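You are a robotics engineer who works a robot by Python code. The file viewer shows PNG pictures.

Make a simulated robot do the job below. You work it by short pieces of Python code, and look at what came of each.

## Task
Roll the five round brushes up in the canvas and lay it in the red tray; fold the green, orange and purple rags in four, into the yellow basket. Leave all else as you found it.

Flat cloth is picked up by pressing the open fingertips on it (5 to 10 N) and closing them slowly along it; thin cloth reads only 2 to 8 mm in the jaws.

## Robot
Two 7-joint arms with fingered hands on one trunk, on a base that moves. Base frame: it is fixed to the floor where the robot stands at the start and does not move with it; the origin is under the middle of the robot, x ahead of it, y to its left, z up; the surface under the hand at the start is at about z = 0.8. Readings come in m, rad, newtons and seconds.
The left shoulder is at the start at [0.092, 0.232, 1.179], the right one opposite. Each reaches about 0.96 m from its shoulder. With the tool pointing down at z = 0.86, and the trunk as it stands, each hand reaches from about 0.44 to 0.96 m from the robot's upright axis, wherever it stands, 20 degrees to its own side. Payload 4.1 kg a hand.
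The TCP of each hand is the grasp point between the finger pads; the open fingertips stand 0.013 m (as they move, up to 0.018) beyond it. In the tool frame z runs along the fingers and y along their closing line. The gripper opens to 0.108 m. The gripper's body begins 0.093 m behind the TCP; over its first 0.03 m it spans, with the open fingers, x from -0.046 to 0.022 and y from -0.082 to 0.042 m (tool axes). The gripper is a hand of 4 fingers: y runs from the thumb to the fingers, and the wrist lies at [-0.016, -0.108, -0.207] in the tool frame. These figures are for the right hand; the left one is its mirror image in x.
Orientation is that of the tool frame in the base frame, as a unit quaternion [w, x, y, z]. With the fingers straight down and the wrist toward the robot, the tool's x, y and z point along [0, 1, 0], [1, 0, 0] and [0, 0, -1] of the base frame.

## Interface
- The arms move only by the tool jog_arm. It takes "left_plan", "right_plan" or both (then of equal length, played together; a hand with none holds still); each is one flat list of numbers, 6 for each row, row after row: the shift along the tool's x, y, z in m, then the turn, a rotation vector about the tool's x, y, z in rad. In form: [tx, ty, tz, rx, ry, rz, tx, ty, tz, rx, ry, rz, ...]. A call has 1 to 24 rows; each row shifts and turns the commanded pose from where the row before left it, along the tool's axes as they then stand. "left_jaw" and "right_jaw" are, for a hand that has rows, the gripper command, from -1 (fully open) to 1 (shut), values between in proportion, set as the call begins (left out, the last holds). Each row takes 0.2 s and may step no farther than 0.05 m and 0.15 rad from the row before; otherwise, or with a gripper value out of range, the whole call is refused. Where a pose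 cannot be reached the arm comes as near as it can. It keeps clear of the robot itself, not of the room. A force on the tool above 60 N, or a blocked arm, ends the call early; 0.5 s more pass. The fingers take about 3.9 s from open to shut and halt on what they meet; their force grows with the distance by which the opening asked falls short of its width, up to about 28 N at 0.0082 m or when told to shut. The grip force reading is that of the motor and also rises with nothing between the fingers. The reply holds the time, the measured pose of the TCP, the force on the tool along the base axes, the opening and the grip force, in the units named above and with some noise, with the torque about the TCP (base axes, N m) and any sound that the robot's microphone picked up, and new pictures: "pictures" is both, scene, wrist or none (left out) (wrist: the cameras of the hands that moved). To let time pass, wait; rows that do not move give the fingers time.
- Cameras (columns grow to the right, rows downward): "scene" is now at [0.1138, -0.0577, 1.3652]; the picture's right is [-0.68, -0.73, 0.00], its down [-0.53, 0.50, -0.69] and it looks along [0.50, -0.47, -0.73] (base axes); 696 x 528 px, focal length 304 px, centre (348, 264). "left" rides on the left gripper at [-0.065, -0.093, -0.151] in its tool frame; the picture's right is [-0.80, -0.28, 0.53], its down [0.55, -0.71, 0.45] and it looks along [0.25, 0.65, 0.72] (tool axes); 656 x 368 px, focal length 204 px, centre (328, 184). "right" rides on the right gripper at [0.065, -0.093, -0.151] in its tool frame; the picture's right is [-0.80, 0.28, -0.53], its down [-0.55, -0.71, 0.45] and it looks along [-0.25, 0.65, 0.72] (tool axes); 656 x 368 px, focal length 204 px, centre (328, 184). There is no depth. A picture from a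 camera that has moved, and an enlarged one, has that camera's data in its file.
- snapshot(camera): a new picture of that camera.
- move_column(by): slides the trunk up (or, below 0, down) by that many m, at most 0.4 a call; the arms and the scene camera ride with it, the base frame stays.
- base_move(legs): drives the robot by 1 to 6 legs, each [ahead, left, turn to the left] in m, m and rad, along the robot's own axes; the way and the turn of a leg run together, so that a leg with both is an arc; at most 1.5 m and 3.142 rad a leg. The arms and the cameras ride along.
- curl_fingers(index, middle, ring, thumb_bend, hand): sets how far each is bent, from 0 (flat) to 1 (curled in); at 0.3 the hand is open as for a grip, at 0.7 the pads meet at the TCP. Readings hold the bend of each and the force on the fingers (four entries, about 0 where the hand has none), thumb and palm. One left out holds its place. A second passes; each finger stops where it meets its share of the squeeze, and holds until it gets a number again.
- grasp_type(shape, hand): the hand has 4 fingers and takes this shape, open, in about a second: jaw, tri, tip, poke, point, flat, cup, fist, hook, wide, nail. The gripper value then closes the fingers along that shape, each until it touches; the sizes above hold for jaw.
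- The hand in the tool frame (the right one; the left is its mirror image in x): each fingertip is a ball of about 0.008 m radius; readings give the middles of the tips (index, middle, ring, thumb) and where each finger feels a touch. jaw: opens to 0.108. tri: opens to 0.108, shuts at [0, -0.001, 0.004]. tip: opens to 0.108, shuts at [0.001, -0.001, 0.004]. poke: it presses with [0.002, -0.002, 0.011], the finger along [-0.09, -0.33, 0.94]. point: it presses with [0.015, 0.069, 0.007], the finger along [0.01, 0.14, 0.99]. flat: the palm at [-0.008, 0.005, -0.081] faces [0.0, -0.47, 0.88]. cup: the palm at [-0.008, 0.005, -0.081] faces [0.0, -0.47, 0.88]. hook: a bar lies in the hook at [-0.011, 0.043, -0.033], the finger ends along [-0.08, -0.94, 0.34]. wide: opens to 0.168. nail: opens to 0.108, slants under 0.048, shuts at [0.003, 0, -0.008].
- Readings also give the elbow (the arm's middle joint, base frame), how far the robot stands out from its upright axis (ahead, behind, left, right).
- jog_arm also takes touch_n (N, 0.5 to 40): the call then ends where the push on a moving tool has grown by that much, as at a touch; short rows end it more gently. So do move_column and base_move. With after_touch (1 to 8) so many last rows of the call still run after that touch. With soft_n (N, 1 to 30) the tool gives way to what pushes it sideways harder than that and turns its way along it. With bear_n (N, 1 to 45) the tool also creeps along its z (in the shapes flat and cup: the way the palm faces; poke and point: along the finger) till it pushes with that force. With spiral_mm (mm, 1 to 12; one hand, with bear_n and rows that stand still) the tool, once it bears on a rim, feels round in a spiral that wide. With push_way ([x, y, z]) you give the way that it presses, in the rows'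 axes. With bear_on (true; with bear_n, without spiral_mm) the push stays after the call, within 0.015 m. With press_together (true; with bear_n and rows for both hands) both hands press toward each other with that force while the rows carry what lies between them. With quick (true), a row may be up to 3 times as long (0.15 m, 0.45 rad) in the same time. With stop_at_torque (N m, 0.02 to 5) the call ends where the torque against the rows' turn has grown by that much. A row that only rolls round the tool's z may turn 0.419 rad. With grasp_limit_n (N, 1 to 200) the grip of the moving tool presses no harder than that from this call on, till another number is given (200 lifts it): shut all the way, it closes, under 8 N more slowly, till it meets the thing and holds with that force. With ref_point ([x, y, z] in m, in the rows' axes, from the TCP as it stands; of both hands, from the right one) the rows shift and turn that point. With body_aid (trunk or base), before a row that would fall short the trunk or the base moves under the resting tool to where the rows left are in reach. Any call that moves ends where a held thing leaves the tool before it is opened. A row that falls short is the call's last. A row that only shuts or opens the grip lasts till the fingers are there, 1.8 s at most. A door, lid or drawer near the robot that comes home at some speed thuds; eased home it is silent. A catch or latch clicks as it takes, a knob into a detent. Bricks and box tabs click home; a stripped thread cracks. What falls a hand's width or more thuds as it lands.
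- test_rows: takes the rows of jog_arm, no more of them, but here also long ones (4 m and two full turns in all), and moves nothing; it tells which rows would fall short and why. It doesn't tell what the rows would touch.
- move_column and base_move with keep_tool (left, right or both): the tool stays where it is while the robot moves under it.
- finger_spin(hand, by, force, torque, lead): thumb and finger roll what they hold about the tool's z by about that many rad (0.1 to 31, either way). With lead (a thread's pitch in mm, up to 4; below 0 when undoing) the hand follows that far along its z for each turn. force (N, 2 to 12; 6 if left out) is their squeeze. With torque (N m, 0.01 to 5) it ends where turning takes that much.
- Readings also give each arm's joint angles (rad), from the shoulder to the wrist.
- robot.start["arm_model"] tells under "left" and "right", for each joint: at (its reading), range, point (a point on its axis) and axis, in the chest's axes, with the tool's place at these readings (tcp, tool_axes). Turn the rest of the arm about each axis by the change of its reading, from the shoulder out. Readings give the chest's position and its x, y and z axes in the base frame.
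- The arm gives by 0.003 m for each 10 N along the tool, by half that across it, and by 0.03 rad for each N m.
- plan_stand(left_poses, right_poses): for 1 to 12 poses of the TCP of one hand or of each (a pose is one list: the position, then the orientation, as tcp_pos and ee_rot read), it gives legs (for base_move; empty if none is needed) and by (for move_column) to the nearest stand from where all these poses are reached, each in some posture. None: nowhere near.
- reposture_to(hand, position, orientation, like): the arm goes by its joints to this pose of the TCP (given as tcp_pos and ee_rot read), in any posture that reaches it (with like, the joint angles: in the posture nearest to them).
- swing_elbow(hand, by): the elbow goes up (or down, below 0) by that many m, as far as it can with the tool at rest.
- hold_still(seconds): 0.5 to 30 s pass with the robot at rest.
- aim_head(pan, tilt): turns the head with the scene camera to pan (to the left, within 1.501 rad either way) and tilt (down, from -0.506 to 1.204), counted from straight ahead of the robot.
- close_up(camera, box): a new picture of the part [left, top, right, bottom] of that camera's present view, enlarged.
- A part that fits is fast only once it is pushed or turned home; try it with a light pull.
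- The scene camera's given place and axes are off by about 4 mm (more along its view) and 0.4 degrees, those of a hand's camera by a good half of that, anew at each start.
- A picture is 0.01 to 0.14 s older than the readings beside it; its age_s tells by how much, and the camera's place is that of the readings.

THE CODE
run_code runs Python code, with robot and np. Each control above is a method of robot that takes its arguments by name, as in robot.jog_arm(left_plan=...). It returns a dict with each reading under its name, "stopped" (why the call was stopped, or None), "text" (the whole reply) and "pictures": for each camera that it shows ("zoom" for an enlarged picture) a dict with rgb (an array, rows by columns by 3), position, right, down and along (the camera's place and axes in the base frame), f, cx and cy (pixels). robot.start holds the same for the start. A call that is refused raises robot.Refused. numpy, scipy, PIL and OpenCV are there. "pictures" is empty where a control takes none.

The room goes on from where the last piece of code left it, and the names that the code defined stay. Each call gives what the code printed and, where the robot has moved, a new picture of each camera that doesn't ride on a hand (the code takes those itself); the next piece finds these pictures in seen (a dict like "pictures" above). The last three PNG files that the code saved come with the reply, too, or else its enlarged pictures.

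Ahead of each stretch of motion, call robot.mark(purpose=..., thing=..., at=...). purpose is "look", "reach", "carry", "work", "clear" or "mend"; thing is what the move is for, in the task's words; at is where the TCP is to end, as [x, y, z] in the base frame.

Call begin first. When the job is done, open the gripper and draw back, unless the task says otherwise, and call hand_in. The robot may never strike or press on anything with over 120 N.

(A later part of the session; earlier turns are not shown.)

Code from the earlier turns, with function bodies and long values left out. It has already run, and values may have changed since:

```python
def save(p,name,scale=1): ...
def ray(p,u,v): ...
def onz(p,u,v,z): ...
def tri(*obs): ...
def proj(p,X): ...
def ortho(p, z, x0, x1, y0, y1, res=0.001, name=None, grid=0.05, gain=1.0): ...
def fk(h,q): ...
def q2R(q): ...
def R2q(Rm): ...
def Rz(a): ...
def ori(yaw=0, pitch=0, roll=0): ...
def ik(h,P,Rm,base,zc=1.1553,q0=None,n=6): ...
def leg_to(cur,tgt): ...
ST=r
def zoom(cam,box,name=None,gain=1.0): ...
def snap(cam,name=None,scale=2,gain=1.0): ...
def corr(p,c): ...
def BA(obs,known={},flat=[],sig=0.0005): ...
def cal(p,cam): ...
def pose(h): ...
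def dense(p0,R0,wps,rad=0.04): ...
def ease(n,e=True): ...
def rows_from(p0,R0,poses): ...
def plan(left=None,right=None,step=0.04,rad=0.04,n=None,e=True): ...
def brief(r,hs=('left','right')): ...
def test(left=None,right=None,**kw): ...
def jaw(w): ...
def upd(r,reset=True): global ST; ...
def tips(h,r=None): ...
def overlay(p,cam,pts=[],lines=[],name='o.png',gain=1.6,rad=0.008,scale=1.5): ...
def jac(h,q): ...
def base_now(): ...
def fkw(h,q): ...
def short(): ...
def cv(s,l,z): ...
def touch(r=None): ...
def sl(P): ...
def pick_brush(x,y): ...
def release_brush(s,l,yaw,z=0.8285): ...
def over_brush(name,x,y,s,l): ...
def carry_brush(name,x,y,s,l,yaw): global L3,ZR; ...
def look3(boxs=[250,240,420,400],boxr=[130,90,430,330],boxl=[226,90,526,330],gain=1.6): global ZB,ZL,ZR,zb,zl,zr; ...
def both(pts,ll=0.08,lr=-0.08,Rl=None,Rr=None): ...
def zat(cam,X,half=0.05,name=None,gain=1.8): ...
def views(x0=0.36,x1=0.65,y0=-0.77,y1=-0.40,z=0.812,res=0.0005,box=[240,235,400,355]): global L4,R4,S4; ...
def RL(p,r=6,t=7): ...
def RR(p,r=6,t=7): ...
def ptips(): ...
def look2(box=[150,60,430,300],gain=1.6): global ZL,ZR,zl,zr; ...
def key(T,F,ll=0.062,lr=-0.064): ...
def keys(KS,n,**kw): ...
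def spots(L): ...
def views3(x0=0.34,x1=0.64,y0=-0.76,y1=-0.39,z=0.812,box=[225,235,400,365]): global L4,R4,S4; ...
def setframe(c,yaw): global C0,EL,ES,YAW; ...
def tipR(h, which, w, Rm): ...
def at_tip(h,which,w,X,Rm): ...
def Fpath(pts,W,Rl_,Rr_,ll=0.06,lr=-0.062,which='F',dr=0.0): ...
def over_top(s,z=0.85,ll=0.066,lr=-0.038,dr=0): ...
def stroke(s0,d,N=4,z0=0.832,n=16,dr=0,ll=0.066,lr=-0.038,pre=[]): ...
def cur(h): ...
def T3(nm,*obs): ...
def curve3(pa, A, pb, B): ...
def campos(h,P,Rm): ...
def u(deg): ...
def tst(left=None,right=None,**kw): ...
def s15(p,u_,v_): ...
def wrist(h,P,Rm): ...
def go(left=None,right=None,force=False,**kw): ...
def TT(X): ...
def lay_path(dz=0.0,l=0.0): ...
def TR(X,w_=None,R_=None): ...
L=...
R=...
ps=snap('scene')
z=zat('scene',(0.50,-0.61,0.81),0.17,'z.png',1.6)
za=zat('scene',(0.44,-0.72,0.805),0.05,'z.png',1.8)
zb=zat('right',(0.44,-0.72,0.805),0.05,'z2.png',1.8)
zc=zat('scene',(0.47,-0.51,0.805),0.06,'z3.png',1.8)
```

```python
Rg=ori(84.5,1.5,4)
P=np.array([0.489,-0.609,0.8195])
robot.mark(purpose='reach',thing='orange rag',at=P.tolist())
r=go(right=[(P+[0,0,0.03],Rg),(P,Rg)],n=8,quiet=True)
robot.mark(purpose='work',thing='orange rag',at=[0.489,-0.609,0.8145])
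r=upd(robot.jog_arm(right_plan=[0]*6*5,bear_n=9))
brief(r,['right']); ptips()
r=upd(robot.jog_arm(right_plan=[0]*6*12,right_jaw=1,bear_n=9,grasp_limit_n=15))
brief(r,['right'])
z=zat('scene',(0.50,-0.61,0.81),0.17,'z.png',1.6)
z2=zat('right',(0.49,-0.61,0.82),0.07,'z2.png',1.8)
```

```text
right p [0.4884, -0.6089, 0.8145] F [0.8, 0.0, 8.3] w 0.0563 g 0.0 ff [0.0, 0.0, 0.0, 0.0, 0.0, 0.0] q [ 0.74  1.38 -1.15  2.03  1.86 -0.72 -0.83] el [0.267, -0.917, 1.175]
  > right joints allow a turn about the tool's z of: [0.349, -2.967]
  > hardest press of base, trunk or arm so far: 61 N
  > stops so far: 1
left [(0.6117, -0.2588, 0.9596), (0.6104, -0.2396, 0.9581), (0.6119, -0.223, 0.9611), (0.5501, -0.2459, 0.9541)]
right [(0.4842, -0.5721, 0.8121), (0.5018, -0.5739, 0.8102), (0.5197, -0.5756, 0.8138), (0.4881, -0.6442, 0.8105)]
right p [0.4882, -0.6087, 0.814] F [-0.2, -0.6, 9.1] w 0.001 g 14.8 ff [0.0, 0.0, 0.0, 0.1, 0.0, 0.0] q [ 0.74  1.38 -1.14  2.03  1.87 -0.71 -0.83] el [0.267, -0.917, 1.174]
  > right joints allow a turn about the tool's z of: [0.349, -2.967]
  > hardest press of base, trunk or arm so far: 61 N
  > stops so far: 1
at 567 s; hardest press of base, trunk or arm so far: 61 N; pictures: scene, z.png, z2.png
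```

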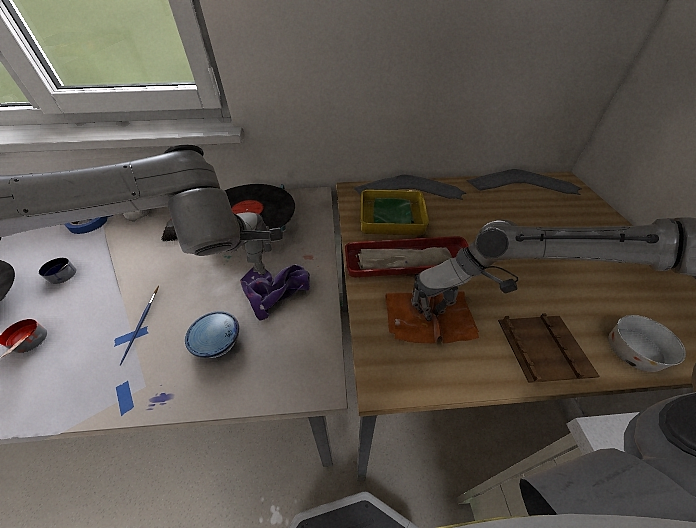

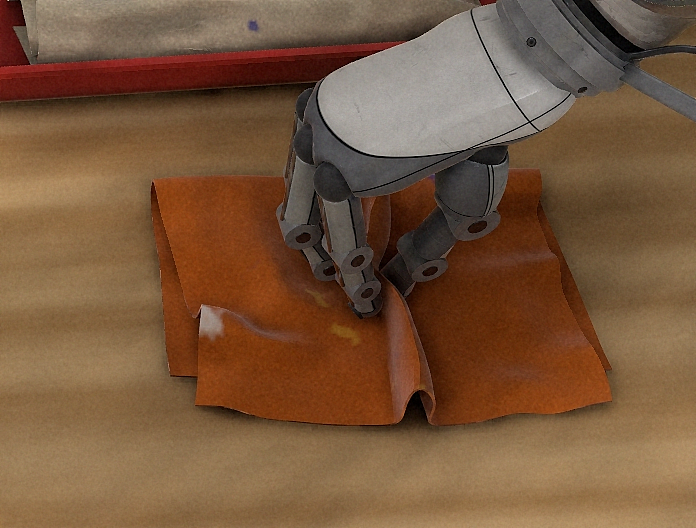

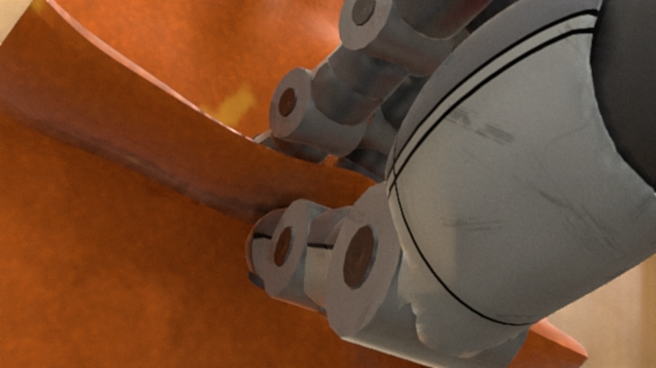

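```python
robot.mark(purpose='work',thing='orange rag',at=[0.489,-0.609,0.875])
r=go(right=[(np.array([0.489,-0.609,0.872]),Rg)],n=6)
z=zat('scene',(0.50,-0.61,0.83),0.15,'z.png',1.6)
z2=zat('right',(0.49,-0.61,0.84),0.10,'z2.png',1.8)
z3=zat('left',(0.49,-0.61,0.84),0.10,'z3.png',1.8) if False else None
```

```text
right p [0.4888, -0.6086, 0.8681] F [0.2, 0.2, -1.4] w 0.0003 g 15.1 ff [0.1, 0.1, 0.0, 0.2, 0.0, 0.1] q [ 0.79  1.45 -1.08  2.1   1.92 -0.77 -0.77] el [0.258, -0.925, 1.205]
  > right joints allow a turn about the tool's z of: [2.967, -2.967]
  > hardest press of base, trunk or arm so far: 61 N
  > stops so far: 1
at 569 s; hardest press of base, trunk or arm so far: 61 N; pictures: scene, z.png, z2.png
```

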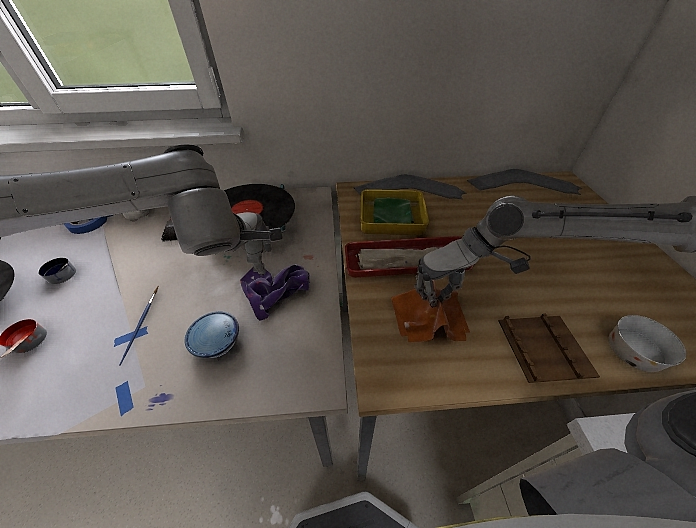

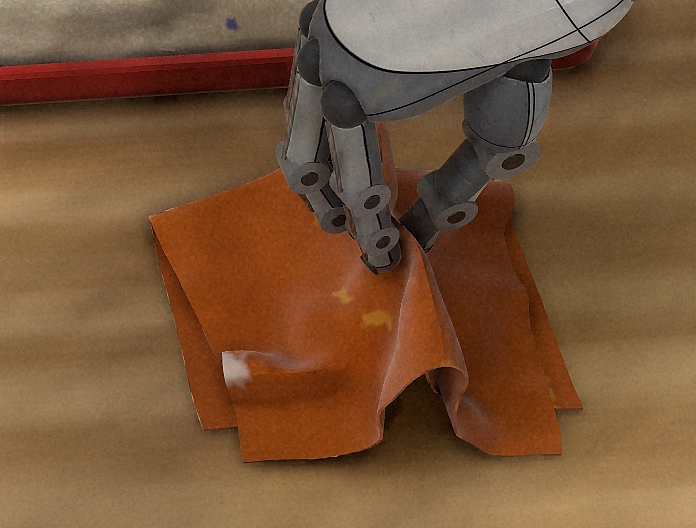

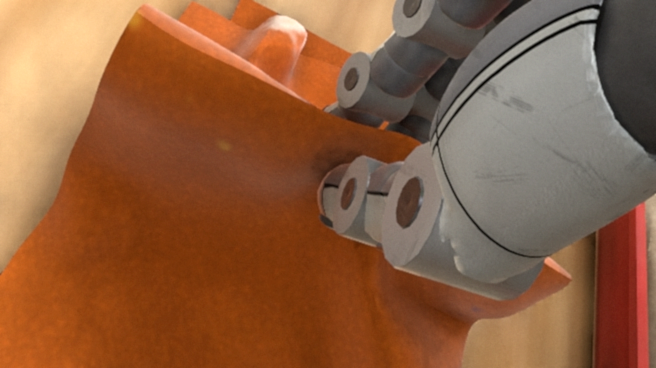

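```python
W=[(np.array([0.490,-0.609,0.95]),Rg),(np.array([0.50,-0.611,0.975]),ori(45,3,3)),(np.array([0.55,-0.612,0.99]),ori(-9,5,3))]
print(tst(right=W))
robot.mark(purpose='carry',thing='orange rag',at=[0.55,-0.612,0.99])
r=go(right=W,n=20)
z=zat('scene',(0.55,-0.61,0.93),0.12,'z.png',1.8)
z2=zat('right',(0.55,-0.61,0.93),0.10,'z2.png',1.8)
pl=snap('left','l.png',1.5,1.5)
```

```text
16 rows: ok
True
right p [0.5506, -0.6123, 0.9904] F [-1.1, 0.3, -0.3] w 0.0 g 14.9 ff [0.0, 0.1, 0.0, 0.0, 0.0, 0.0] q [ 0.77  1.43 -0.99  2.46  0.61 -1.37  1.63] el [0.263, -0.922, 1.198]
  > right joints allow a turn about the tool's z of: [1.396, -4.538]
  > hardest press of base, trunk or arm so far: 61 N
  > stops so far: 1
at 574 s; hardest press of base, trunk or arm so far: 61 N; pictures: scene, z.png, z2.png, l.png
```

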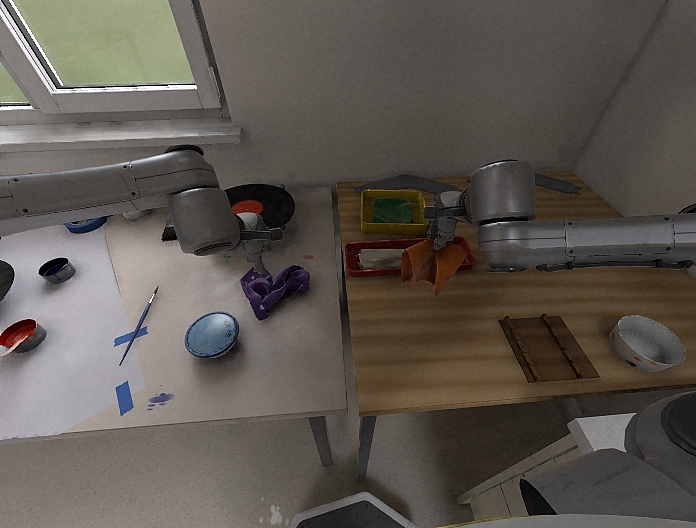

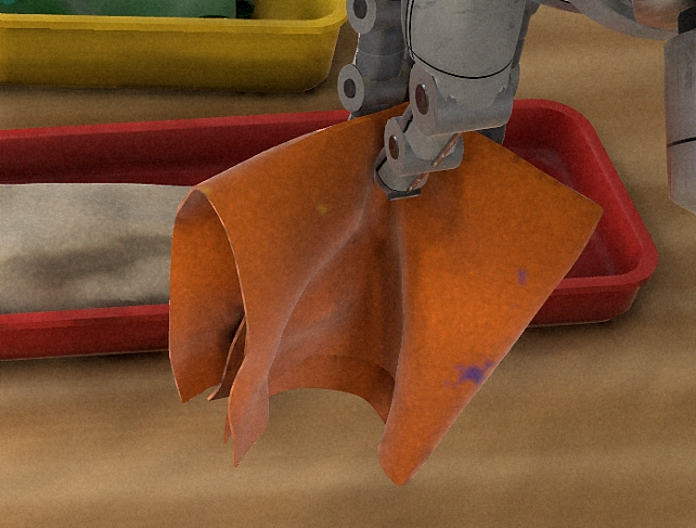

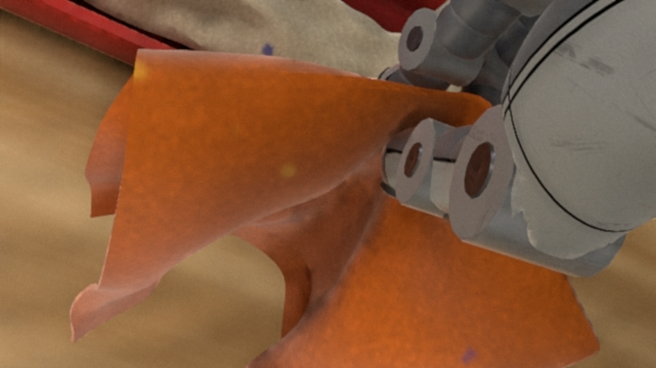

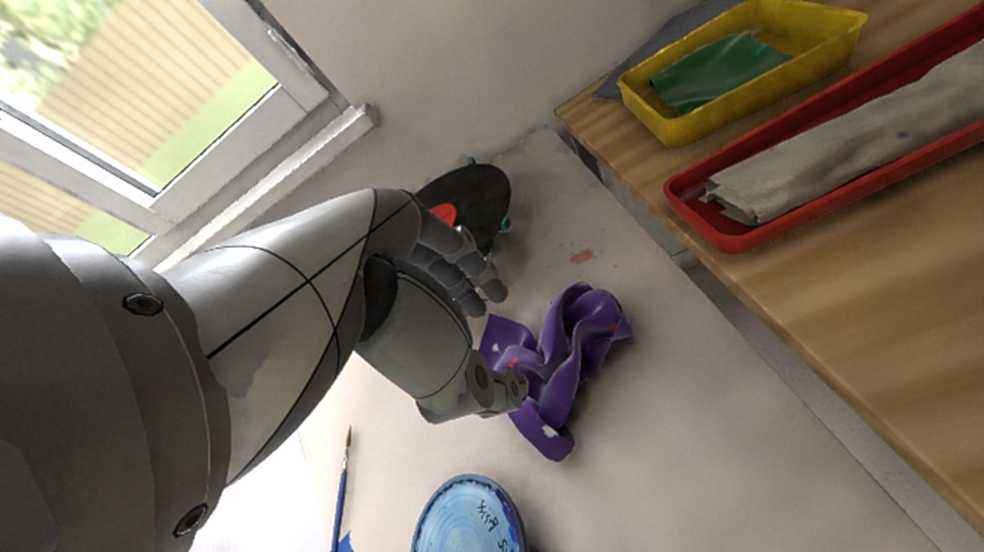

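```python
setframe((0.880,-0.619),-9.3)
l=-0.004
W=[(cv(-0.22,l,0.992),ori(-9.3,7,3)),(cv(-0.135,l,0.972),ori(-9.3,10,3)),(cv(-0.07,l,0.945),ori(-9.3,12,3)),(cv(-0.012,l,0.908),ori(-9.3,17,3)),(cv(0.026,l,0.878),ori(-9.3,21,3))]
print(tst(right=W))
robot.mark(purpose='carry',thing='orange rag',at=cv(0.026,l,0.878).tolist())
r=go(right=W,n=22)
z=zat('scene',cv(0,0,0.84),0.13,'z.png',1.8)
z2=zat('right',cv(-0.02,0,0.84),0.11,'z2.png',1.8)
z3=zat('left',cv(0,0,0.84),0.13,'z3.png',1.8)
```

```text
12 rows: ok
True
right p [0.9052, -0.628, 0.8783] F [-0.5, 0.6, 0.9] w 0.0 g 15.0 ff [0.0, 0.0, 0.0, 0.0, 0.0, 0.0] q [ 0.97  0.74 -1.1   1.    0.29 -0.65  1.34] el [0.404, -0.736, 1.079]
  > right joints allow a turn about the tool's z of: [1.047, -0.524]
  > hardest press of base, trunk or arm so far: 61 N
  > stops so far: 1
at 579 s; hardest press of base, trunk or arm so far: 61 N; pictures: scene, z.png, z2.png, z3.png
```

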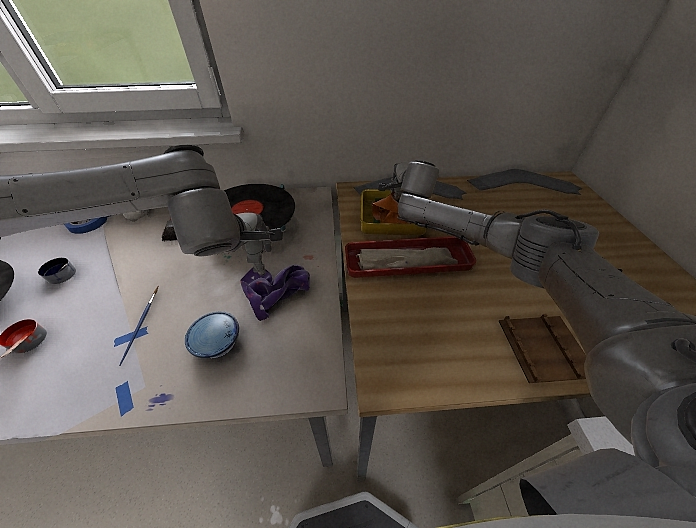

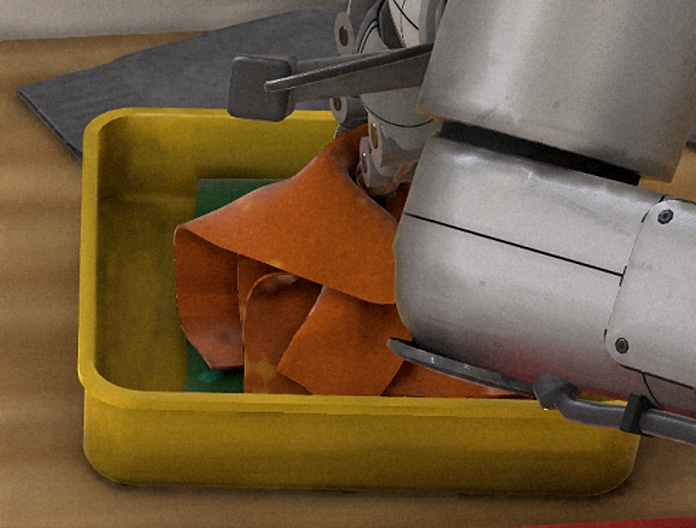

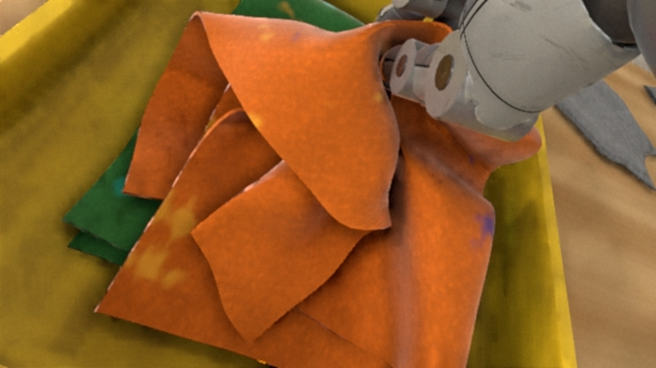

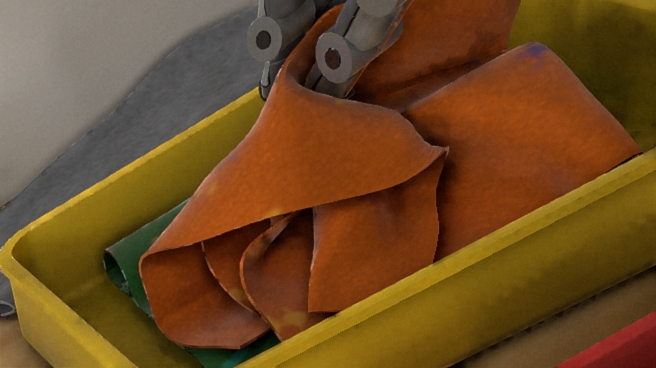

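```python
T3('apex',(z,177,226),(z2,197,14),(z3,143,256))
T3('pleat',(z2,390,228),(z3,448,150))
T3('Tcorner',(z,277,370),(z2,192,234),(z3,309,311))
T3('Tend',(z2,255,343),(z3,436,262))
T3('farbend',(z,209,367),(z2,125,192),(z3,170,345))
T3('blue',(z2,487,222),(z3,536,48))
print('Bcorner',sl(onz(z2,95,311,0.822)))
print('green',sl(onz(z2,64,218,0.815)),sl(onz(z2,70,245,0.81)))
print(sl(pose('right')[0]))
z4=zat('left',cv(-0.01,0.05,0.84),0.07,'z3.png',2.0)
z5=zat('scene',cv(-0.01,0.05,0.84),0.07,'z.png',2.0)
pr=snap('right','r.png',1.5,1.5)
```

```text
apex [ 0.8986 -0.5539  0.8515] sl (0.0078, 0.0672) err [0.0002, 0.0004, 0.0005]
pleat [ 0.8485 -0.6374  0.8461] sl (-0.0281, -0.0232) err [0.0011, 0.0011]
Tcorner [ 0.8445 -0.582   0.8224] sl (-0.041, 0.0307) err [0.0007, 0.0012, 0.0008]
Tend [ 0.818  -0.6063  0.8304] sl (-0.0633, 0.0025) err [0.0027, 0.0027]
farbend [ 0.8608 -0.5543  0.82  ] sl (-0.0294, 0.0607) err [0.0074, 0.0083, 0.0155]
blue [ 0.8523 -0.6701  0.8585] sl (-0.0191, -0.0549) err [0.0018, 0.0018]
Bcorner (-0.0645, 0.045)
green (-0.0461, 0.0653) (-0.0494, 0.0599)
(0.0263, -0.0048)
at 579 s; hardest press of base, trunk or arm so far: 61 N; pictures: z3.png, z.png, r.png
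```

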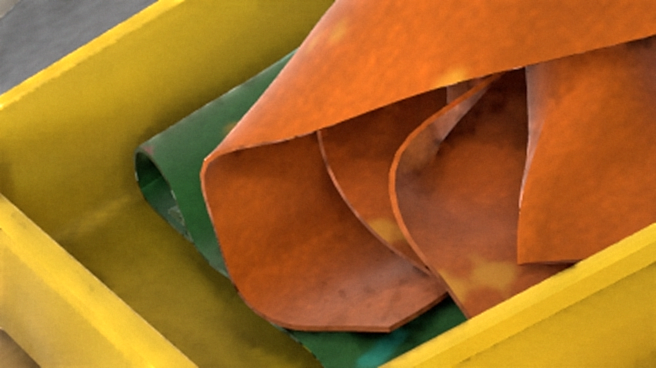

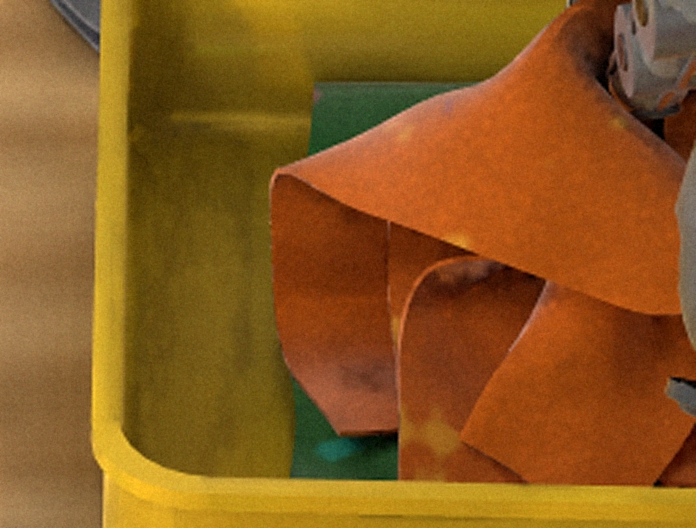

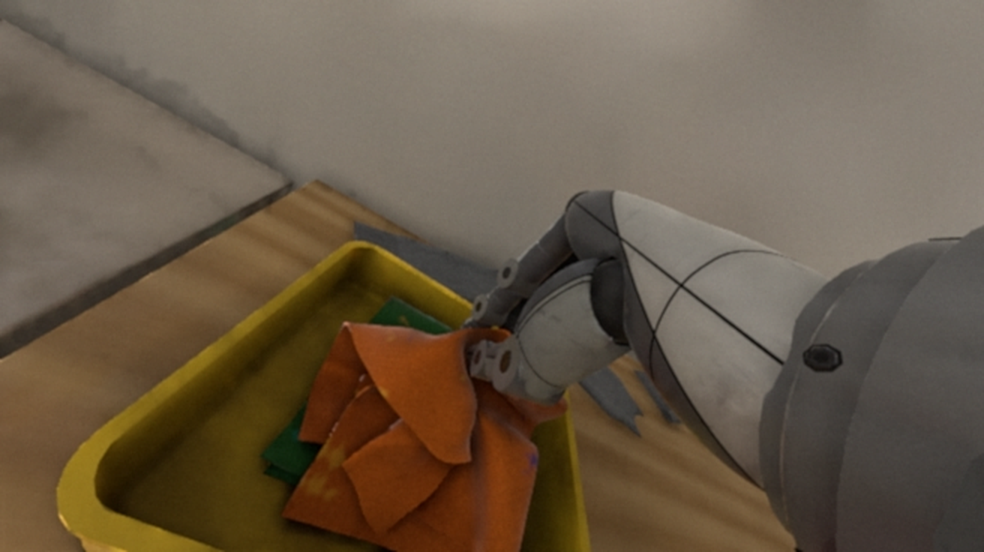

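```python
W=[(cv(0.0,l,0.93),ori(-9.3,14,3)),(cv(-0.06,l,0.985),ori(-9.3,0,3)),(cv(-0.17,l,0.995),ori(-9.3,-28,3))]
print(tst(right=W))
robot.mark(purpose='mend',thing='orange rag',at=cv(-0.17,l,0.995).tolist())
r=go(right=W,n=16)
P=pose('right')[0]
z=zat('scene',P+[0,0,-0.05],0.11,'z.png',1.8)
z2=zat('right',P+[-0.01,0,-0.05],0.10,'z2.png',1.8)
z3=zat('left',P+[0,0,-0.05],0.11,'z3.png',1.8)
```

```text
9 rows: ok
True
right p [0.7114, -0.5952, 0.9956] F [0.7, -1.7, -1.5] w 0.0 g 15.3 ff [0.1, 0.0, 0.1, 0.1, 0.1, 0.0] q [ 1.22  1.02 -1.05  1.48  1.4  -1.5   1.  ] el [0.404, -0.794, 1.205]
  > right joints allow a turn about the tool's z of: [1.396, -1.396]
  > hardest press of base, trunk or arm so far: 61 N
  > stops so far: 1
at 583 s; hardest press of base, trunk or arm so far: 61 N; pictures: scene, z.png, z2.png, z3.png
```

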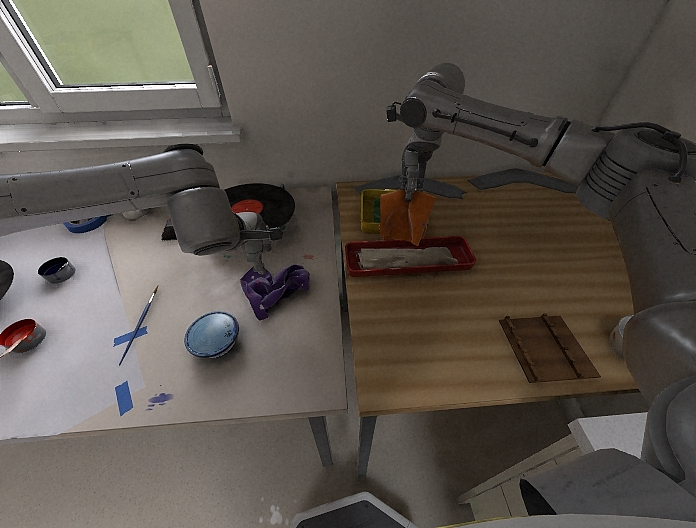

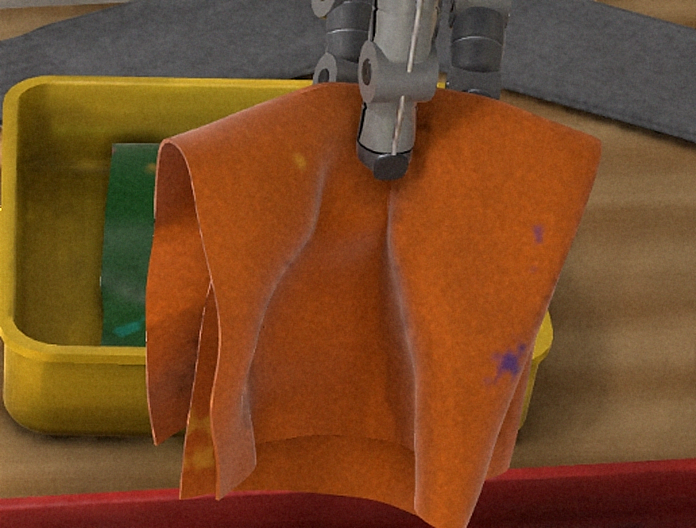

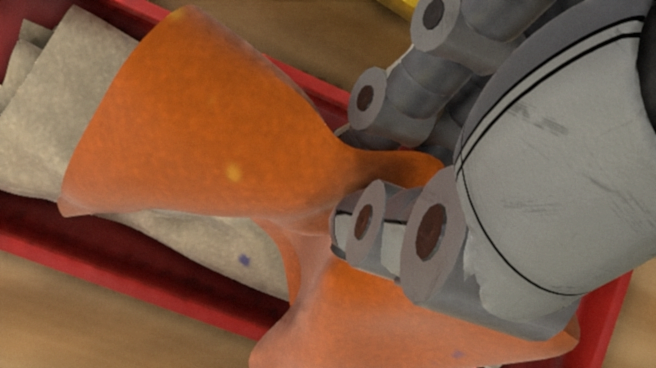

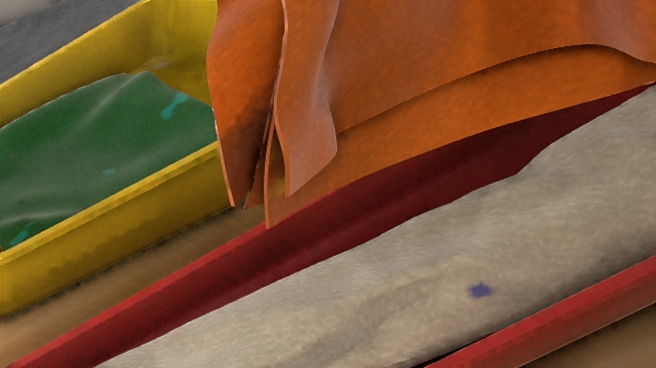

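```python
for s,zz in [(-0.15,0.96),(-0.125,0.94),(-0.10,0.90),(-0.07,0.875),(-0.04,0.868),(0.0,0.862),(0.03,0.858),(0.045,0.853)]:
    for roll in (-15,3):
        ok=None
        for pit in range(-55,30,5):
            Rm=ori(-9.3,pit,roll); P=cv(s,l,zz)
            w=wrist('right',P,Rm)
            sh=np.array([0.081,-0.578,1.205])
            if np.linalg.norm(w-sh)<0.705:
                ok=pit;break
        print(s,zz,roll,'min pitch',ok,np.round(w,3))
print(np.linalg.norm(wrist('right',cv(0.05,0,0.841),ori(-9.3,22,3))-sh), np.linalg.norm(wrist('right',*pose('right'))-sh))
print(ST['text'][:2500])
```

```text
-0.15 0.96 -15 min pitch -40 [ 0.785 -0.569  1.186]
-0.15 0.96 3 min pitch -40 [ 0.776 -0.633  1.187]
-0.125 0.94 -15 min pitch -30 [ 0.771 -0.567  1.171]
-0.125 0.94 3 min pitch -35 [ 0.781 -0.634  1.171]
-0.1 0.9 -15 min pitch -25 [ 0.775 -0.567  1.131]
-0.1 0.9 3 min pitch -25 [ 0.766 -0.631  1.132]
-0.07 0.875 -15 min pitch -15 [ 0.766 -0.566  1.1  ]
-0.07 0.875 3 min pitch -20 [ 0.775 -0.633  1.105]
-0.04 0.868 -15 min pitch -10 [ 0.776 -0.567  1.088]
-0.04 0.868 3 min pitch -10 [ 0.766 -0.632  1.09 ]
0.0 0.862 -15 min pitch 5 [ 0.762 -0.565  1.056]
0.0 0.862 3 min pitch 0 [ 0.768 -0.632  1.068]
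0.03 0.858 -15 min pitch 15 [ 0.76  -0.565  1.027]
0.03 0.858 3 min pitch 10 [ 0.764 -0.631  1.042]
0.045 0.853 -15 min pitch 25 [ 0.748 -0.563  0.992]
0.045 0.853 3 min pitch 20 [ 0.75  -0.629  1.01 ]
0.703903189132391 0.62852692618328
clock: 582.4
left_tcp_pos: [0.5811, -0.2493, 0.9599]
left_ee_rot: [0.056, 0.708, 0.704, 0.006]
left_contact_force: [-0.2, 0.1, -0.7]
left_torque: [-0.1, -0.12, 0.28]
left_grip_width: 0.0452
left_gripper_force: 0.1
left_shape: jaw
left_bend: [0.53, 0.53, 0.53, 0.54]
left_finger forces: [0.1, 0.0, 0.1, 0.0, 0.1, 0.1]
left_fingertips: [[-0.0093, 0.0308, 0.0037], [0.01, 0.0293, 0.0037], [0.0263, 0.031, -0.0003], [0.0034, -0.0311, 0.0029]]
left_joint angles: [1.428, 0.82, -1.34, 1.866, -2.286, 1.196, -1.733]
left_elbow: [0.352, 0.091, 1.235]
right_tcp_pos: [0.7114, -0.5952, 0.9956]
right_ee_rot: [-0.202, 0.745, 0.621, -0.134]
right_contact_force: [0.7, -1.7, -1.5]
right_torque: [0.61, -0.09, -0.08]
right_grip_width: 0.0
right_gripper_force: 15.3
right_shape: jaw
right_bend: [0.71, 0.72, 0.72, 0.64]
right_finger forces: [0.1, 0.0, 0.1, 0.1, 0.1, 0.0]
right_fingertips: [[0.0088, -0.0006, 0.0028], [-0.0105, -0.0004, 0.0041], [-0.0278, -0.0002, 0.0002], [0.0006, -0.0148, 0.0028]]
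right_joint angles: [1.222, 1.018, -1.047, 1.475, 1.403, -1.504, 1.004]
right_elbow: [0.404, -0.794, 1.205]
right joints allow a turn about the tool's z of: [1.396, -1.396]
trunk travel left (down, up): [-0.717, 0.223]
robot x, y, heading: [-0.0373, -0.3581, 0.117]
stands out: [0.79, 0.29, 0.47, 0.56]
chest position: [-0.0281, -0.3598, 1.2089]
chest axes: [[0.9931, 0.1171, -0.0049], [-0.1171, 0.9931, 0.0008], [0.005, -0.0002, 1.0]]
head pan, tilt: [-0.258, 0.801]
hardest press of base, trunk or arm so far: 61 N
stops so far: 1
at 583 s; hardest press of base, trunk or arm so far: 61 N; pictures: none, as the robot has not moved
```

```python
W=[(cv(-0.145,l,0.972),ori(-9.3,-36,-18))]
print(tst(right=W))
robot.mark(purpose='carry',thing='orange rag',at=cv(-0.145,l,0.972).tolist())
r=go(right=W,n=6)
P=pose('right')[0]
z=zat('scene',P+[0,0,-0.06],0.12,'z.png',1.8)
z2=zat('right',P+[-0.01,0,-0.05],0.11,'z2.png',1.8)
z3=zat('left',P+[-0.01,0,-0.06],0.11,'z3.png',1.8)
```

```text
5 rows: ok
True
right p [0.7369, -0.6005, 0.9717] F [0.3, 0.2, -0.5] w 0.0 g 14.9 ff [0.0, 0.1, 0.0, 0.0, 0.0, 0.0] q [ 1.36  0.74 -1.23  1.04  1.33 -1.68  0.65] el [0.452, -0.69, 1.205]
  > right joints allow a turn about the tool's z of: [0.873, -0.698]
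  > hardest press of base, trunk or arm so far: 61 N
  > stops so far: 1
at 587 s; hardest press of base, trunk or arm so far: 61 N; pictures: scene, z.png, z2.png, z3.png
```

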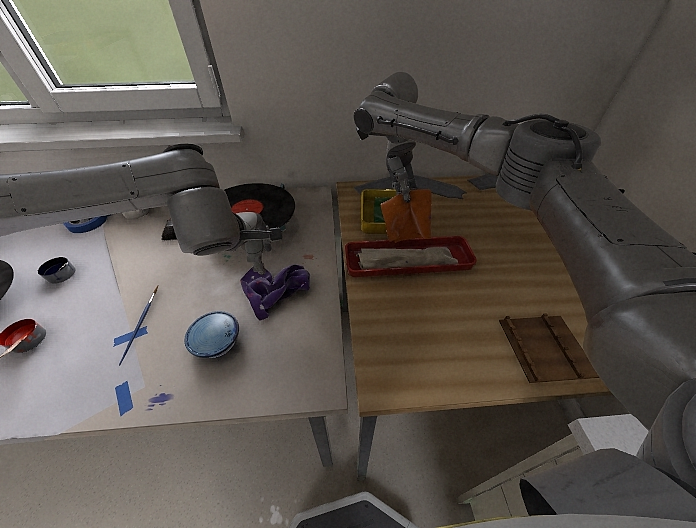

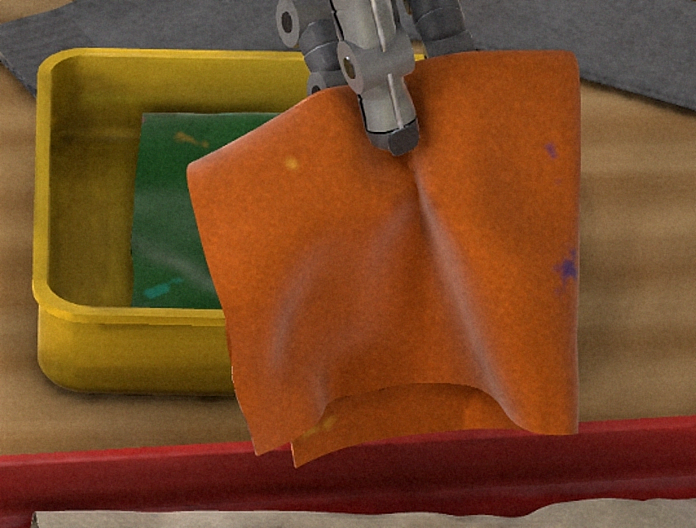

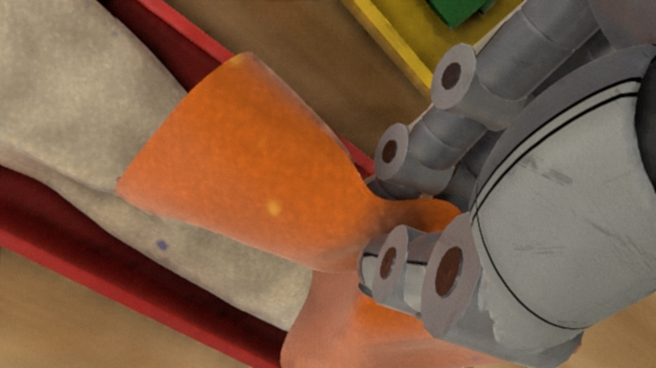

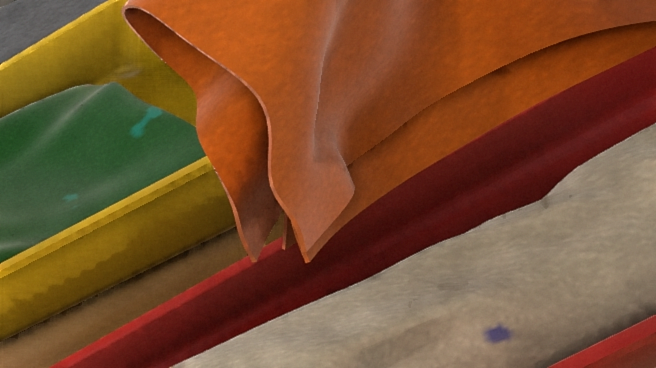

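```python
W=[(cv(-0.112,l,0.942),ori(-9.3,-28,-18)),(cv(-0.082,l,0.903),ori(-9.3,-20,-15)),(cv(-0.05,l,0.880),ori(-9.3,-12,-10))]
print(tst(right=W))
robot.mark(purpose='carry',thing='orange rag',at=cv(-0.05,l,0.880).tolist())
r=go(right=W,n=12)
P=pose('right')[0]
z=zat('scene',cv(-0.08,0,0.85),0.12,'z.png',1.8)
z2=zat('right',cv(-0.08,0,0.85),0.11,'z2.png',1.8)
z3=zat('left',cv(-0.08,0,0.85),0.11,'z3.png',1.8)
```

```text
5 rows: ok
True
right p [0.8295, -0.614, 0.8802] F [-1.7, -0.4, 0.3] w 0.0 g 15.4 ff [0.0, 0.1, 0.1, 0.0, 0.0, 0.0] q [ 1.22  0.71 -1.26  0.96  1.04 -1.17  0.82] el [0.443, -0.695, 1.151]
  > right joints allow a turn about the tool's z of: [0.698, -0.698]
  > hardest press of base, trunk or arm so far: 61 N
  > stops so far: 1
at 590 s; hardest press of base, trunk or arm so far: 61 N; pictures: scene, z.png, z2.png, z3.png
```

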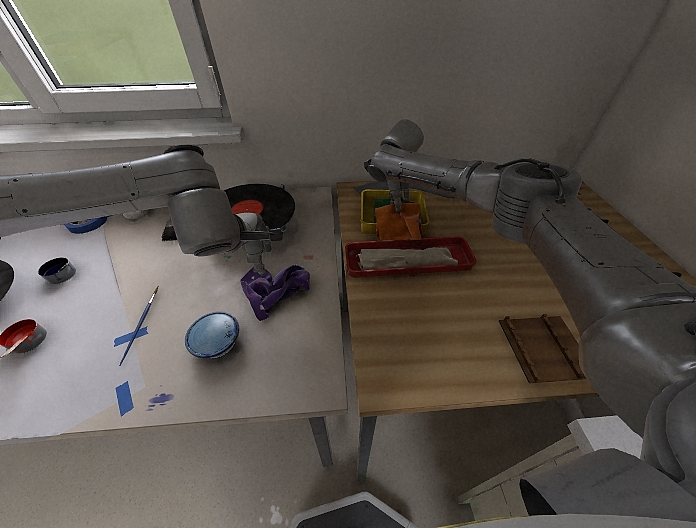

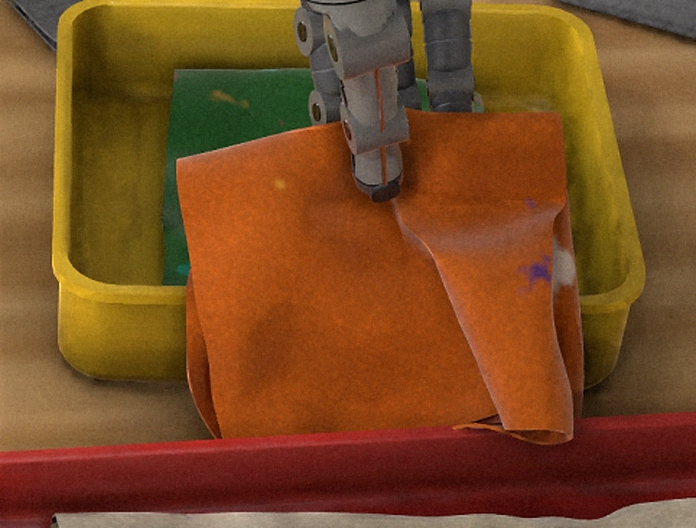

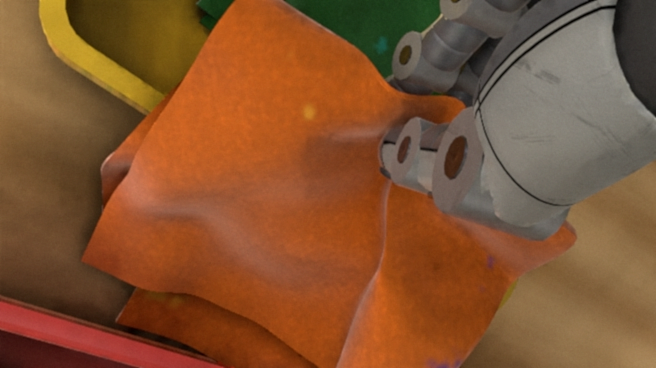

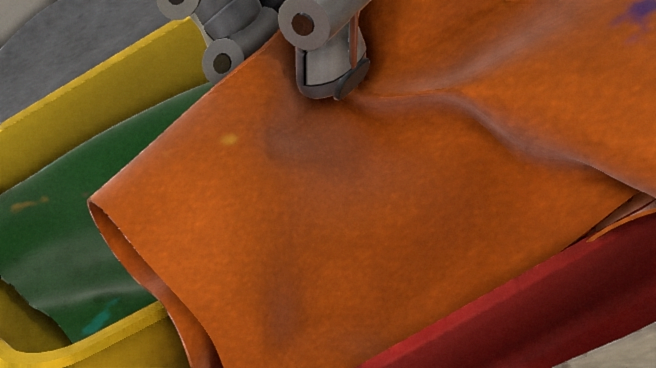

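```python
W=[(cv(-0.02,l,0.868),ori(-9.3,-4,-4)),(cv(0.008,l,0.858),ori(-9.3,5,2))]
print(tst(right=W))
robot.mark(purpose='carry',thing='orange rag',at=cv(0.008,l,0.858).tolist())
r=go(right=W,n=9)
P=pose('right')[0]
z=zat('scene',cv(-0.04,0,0.85),0.12,'z.png',1.8)
z2=zat('right',cv(-0.04,0,0.85),0.11,'z2.png',1.8)
z3=zat('left',cv(-0.04,0,0.85),0.11,'z3.png',1.8)
```

```text
3 rows: ok
True
right p [0.8876, -0.6248, 0.8581] F [1.0, -0.3, 0.5] w 0.0 g 14.8 ff [0.1, 0.0, 0.0, 0.1, 0.0, 0.0] q [ 1.1   0.72 -1.2   0.92  0.82 -0.77  1.  ] el [0.427, -0.713, 1.113]
  > right joints allow a turn about the tool's z of: [0.698, -0.349]
  > hardest press of base, trunk or arm so far: 61 N
  > stops so far: 1
at 593 s; hardest press of base, trunk or arm so far: 61 N; pictures: scene, z.png, z2.png, z3.png
```

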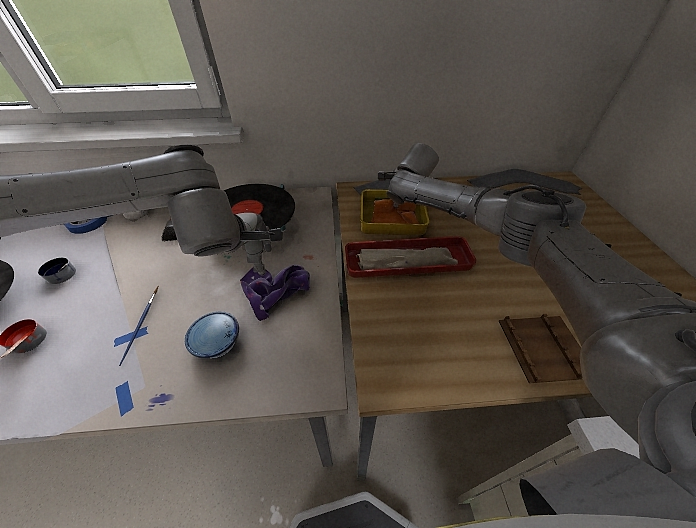

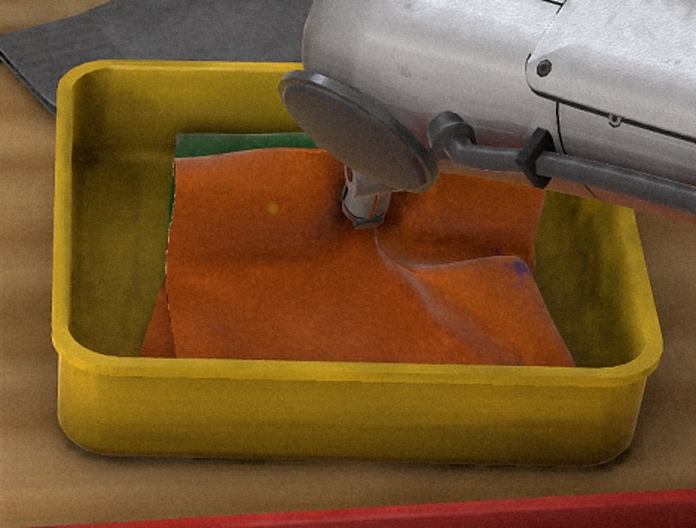

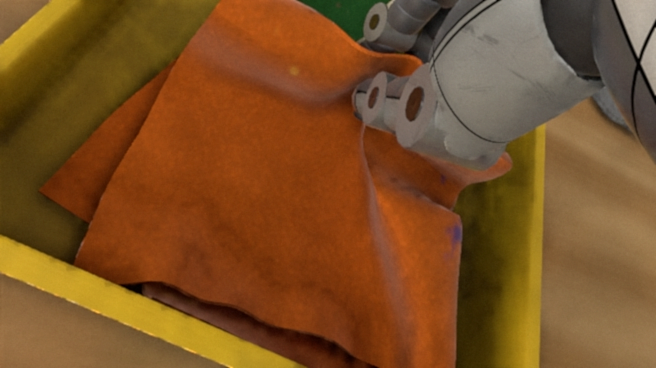

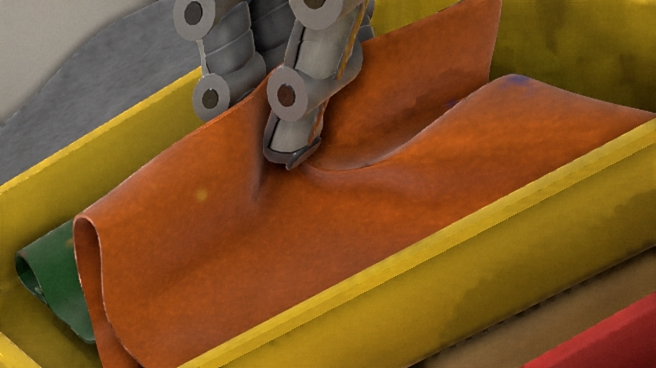

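```python
W=[(cv(0.038,l,0.850),ori(-9.3,15,3))]
print(tst(right=W+[(cv(0.044,l,0.850),ori(-9.3,17,3)),(cv(0.044,l,0.92),ori(-9.3,17,3))]))
robot.mark(purpose='carry',thing='orange rag',at=cv(0.038,l,0.850).tolist())
r=go(right=W,n=5,quiet=True)
robot.mark(purpose='clear',thing='orange rag',at=cv(0.044,l,0.850).tolist())
r=go(right=[(cv(0.044,l,0.850),ori(-9.3,17,3))],rw=0.024,n=6)
z=zat('scene',cv(-0.0,0,0.85),0.12,'z.png',1.8)
z2=zat('right',cv(-0.0,0,0.84),0.11,'z2.png',1.8)
z3=zat('left',cv(-0.0,0,0.85),0.11,'z3.png',1.8)
```

```text
5 rows: ok
True
right p [0.9223, -0.6302, 0.8509] F [0.6, 0.4, 0.3] w 0.0248 g 0.1 ff [0.0, 0.0, 0.0, 0.0, 0.0, 0.1] q [ 1.04  0.65 -1.18  0.76  0.5  -0.55  1.19] el [0.423, -0.694, 1.084]
  > right joints allow a turn about the tool's z of: [0.698, -0.349]
  > hardest press of base, trunk or arm so far: 61 N
  > stops so far: 1
at 597 s; hardest press of base, trunk or arm so far: 61 N; pictures: scene, z.png, z2.png, z3.png
```

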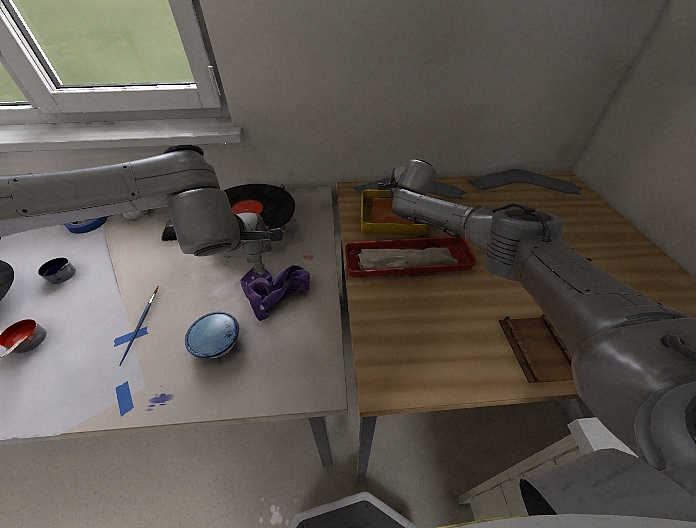

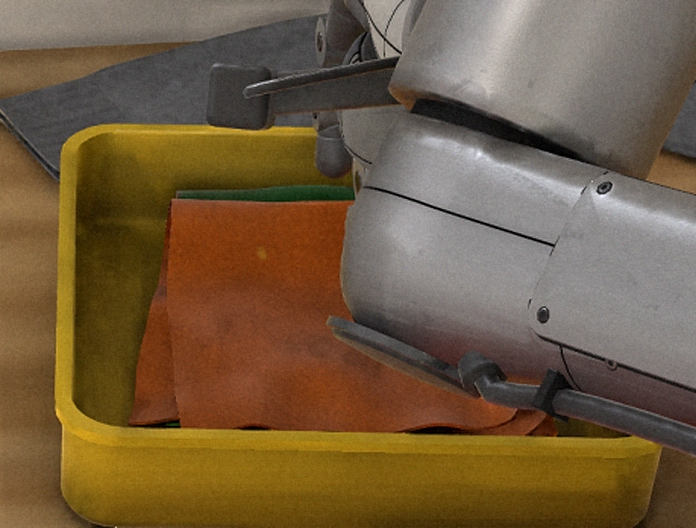

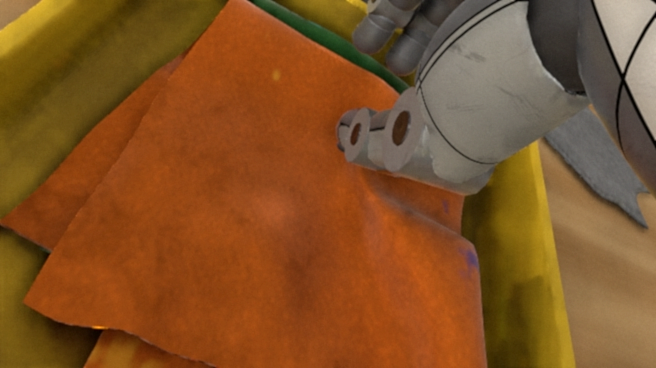

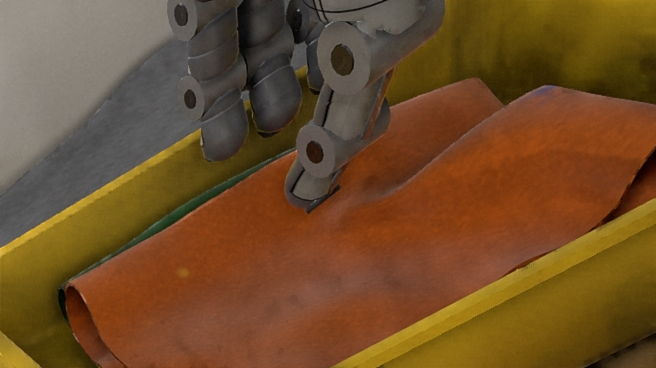

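```python
setframe((0,0),0)
za=zat('scene',(0.64,-0.245,0.80),0.12,'z.png',2.2)
zb=zat('left',(0.64,-0.245,0.80),0.12,'z2.png',2.0)
```

```text
at 597 s; hardest press of base, trunk or arm so far: 61 N; pictures: z.png, z2.png
```

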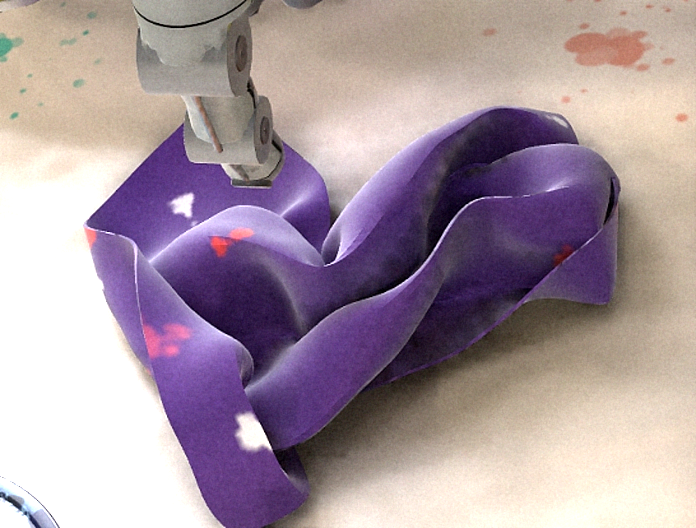

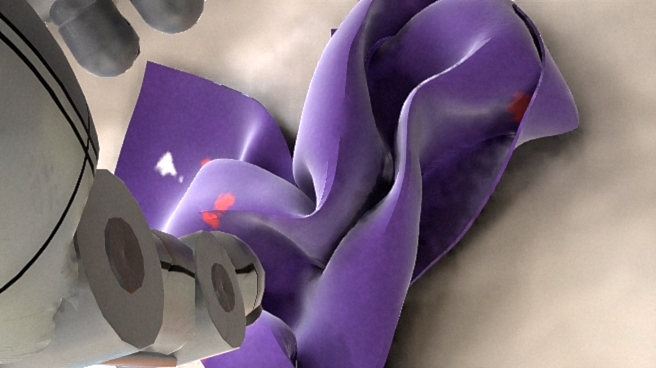

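```python
zc=zat('scene',(0.58,-0.215,0.80),0.06,'z.png',2.2)
zd=zat('left',(0.58,-0.215,0.80),0.06,'z2.png',2.0)
ze=zat('left',(0.64,-0.30,0.80),0.07,'z3.png',2.0)
T3('white',(za,182,205),(zb,166,165))
T3('red',(za,232,241),(zb,222,203))
T3('redR',(za,563,255),(zb,518,104))
T3('Rtip',(za,610,303),(zb,578,124))
print('corner',onz(zb,147,62,0.785))
```

```text
white [ 0.6945 -0.1792  0.7833] sl (0.6945, -0.1792) err [0.0006, 0.0006]
red [ 0.6487 -0.2063  0.8117] sl (0.6487, -0.2063) err [0.0001, 0.0001]
redR [ 0.6308 -0.3171  0.8065] sl (0.6308, -0.3171) err [0.0005, 0.0005]
Rtip [ 0.6244 -0.3311  0.786 ] sl (0.6244, -0.3311) err [0.0003, 0.0003]
corner [ 0.7498 -0.1852  0.785 ]
at 597 s; hardest press of base, trunk or arm so far: 61 N; pictures: z.png, z2.png, z3.png
```

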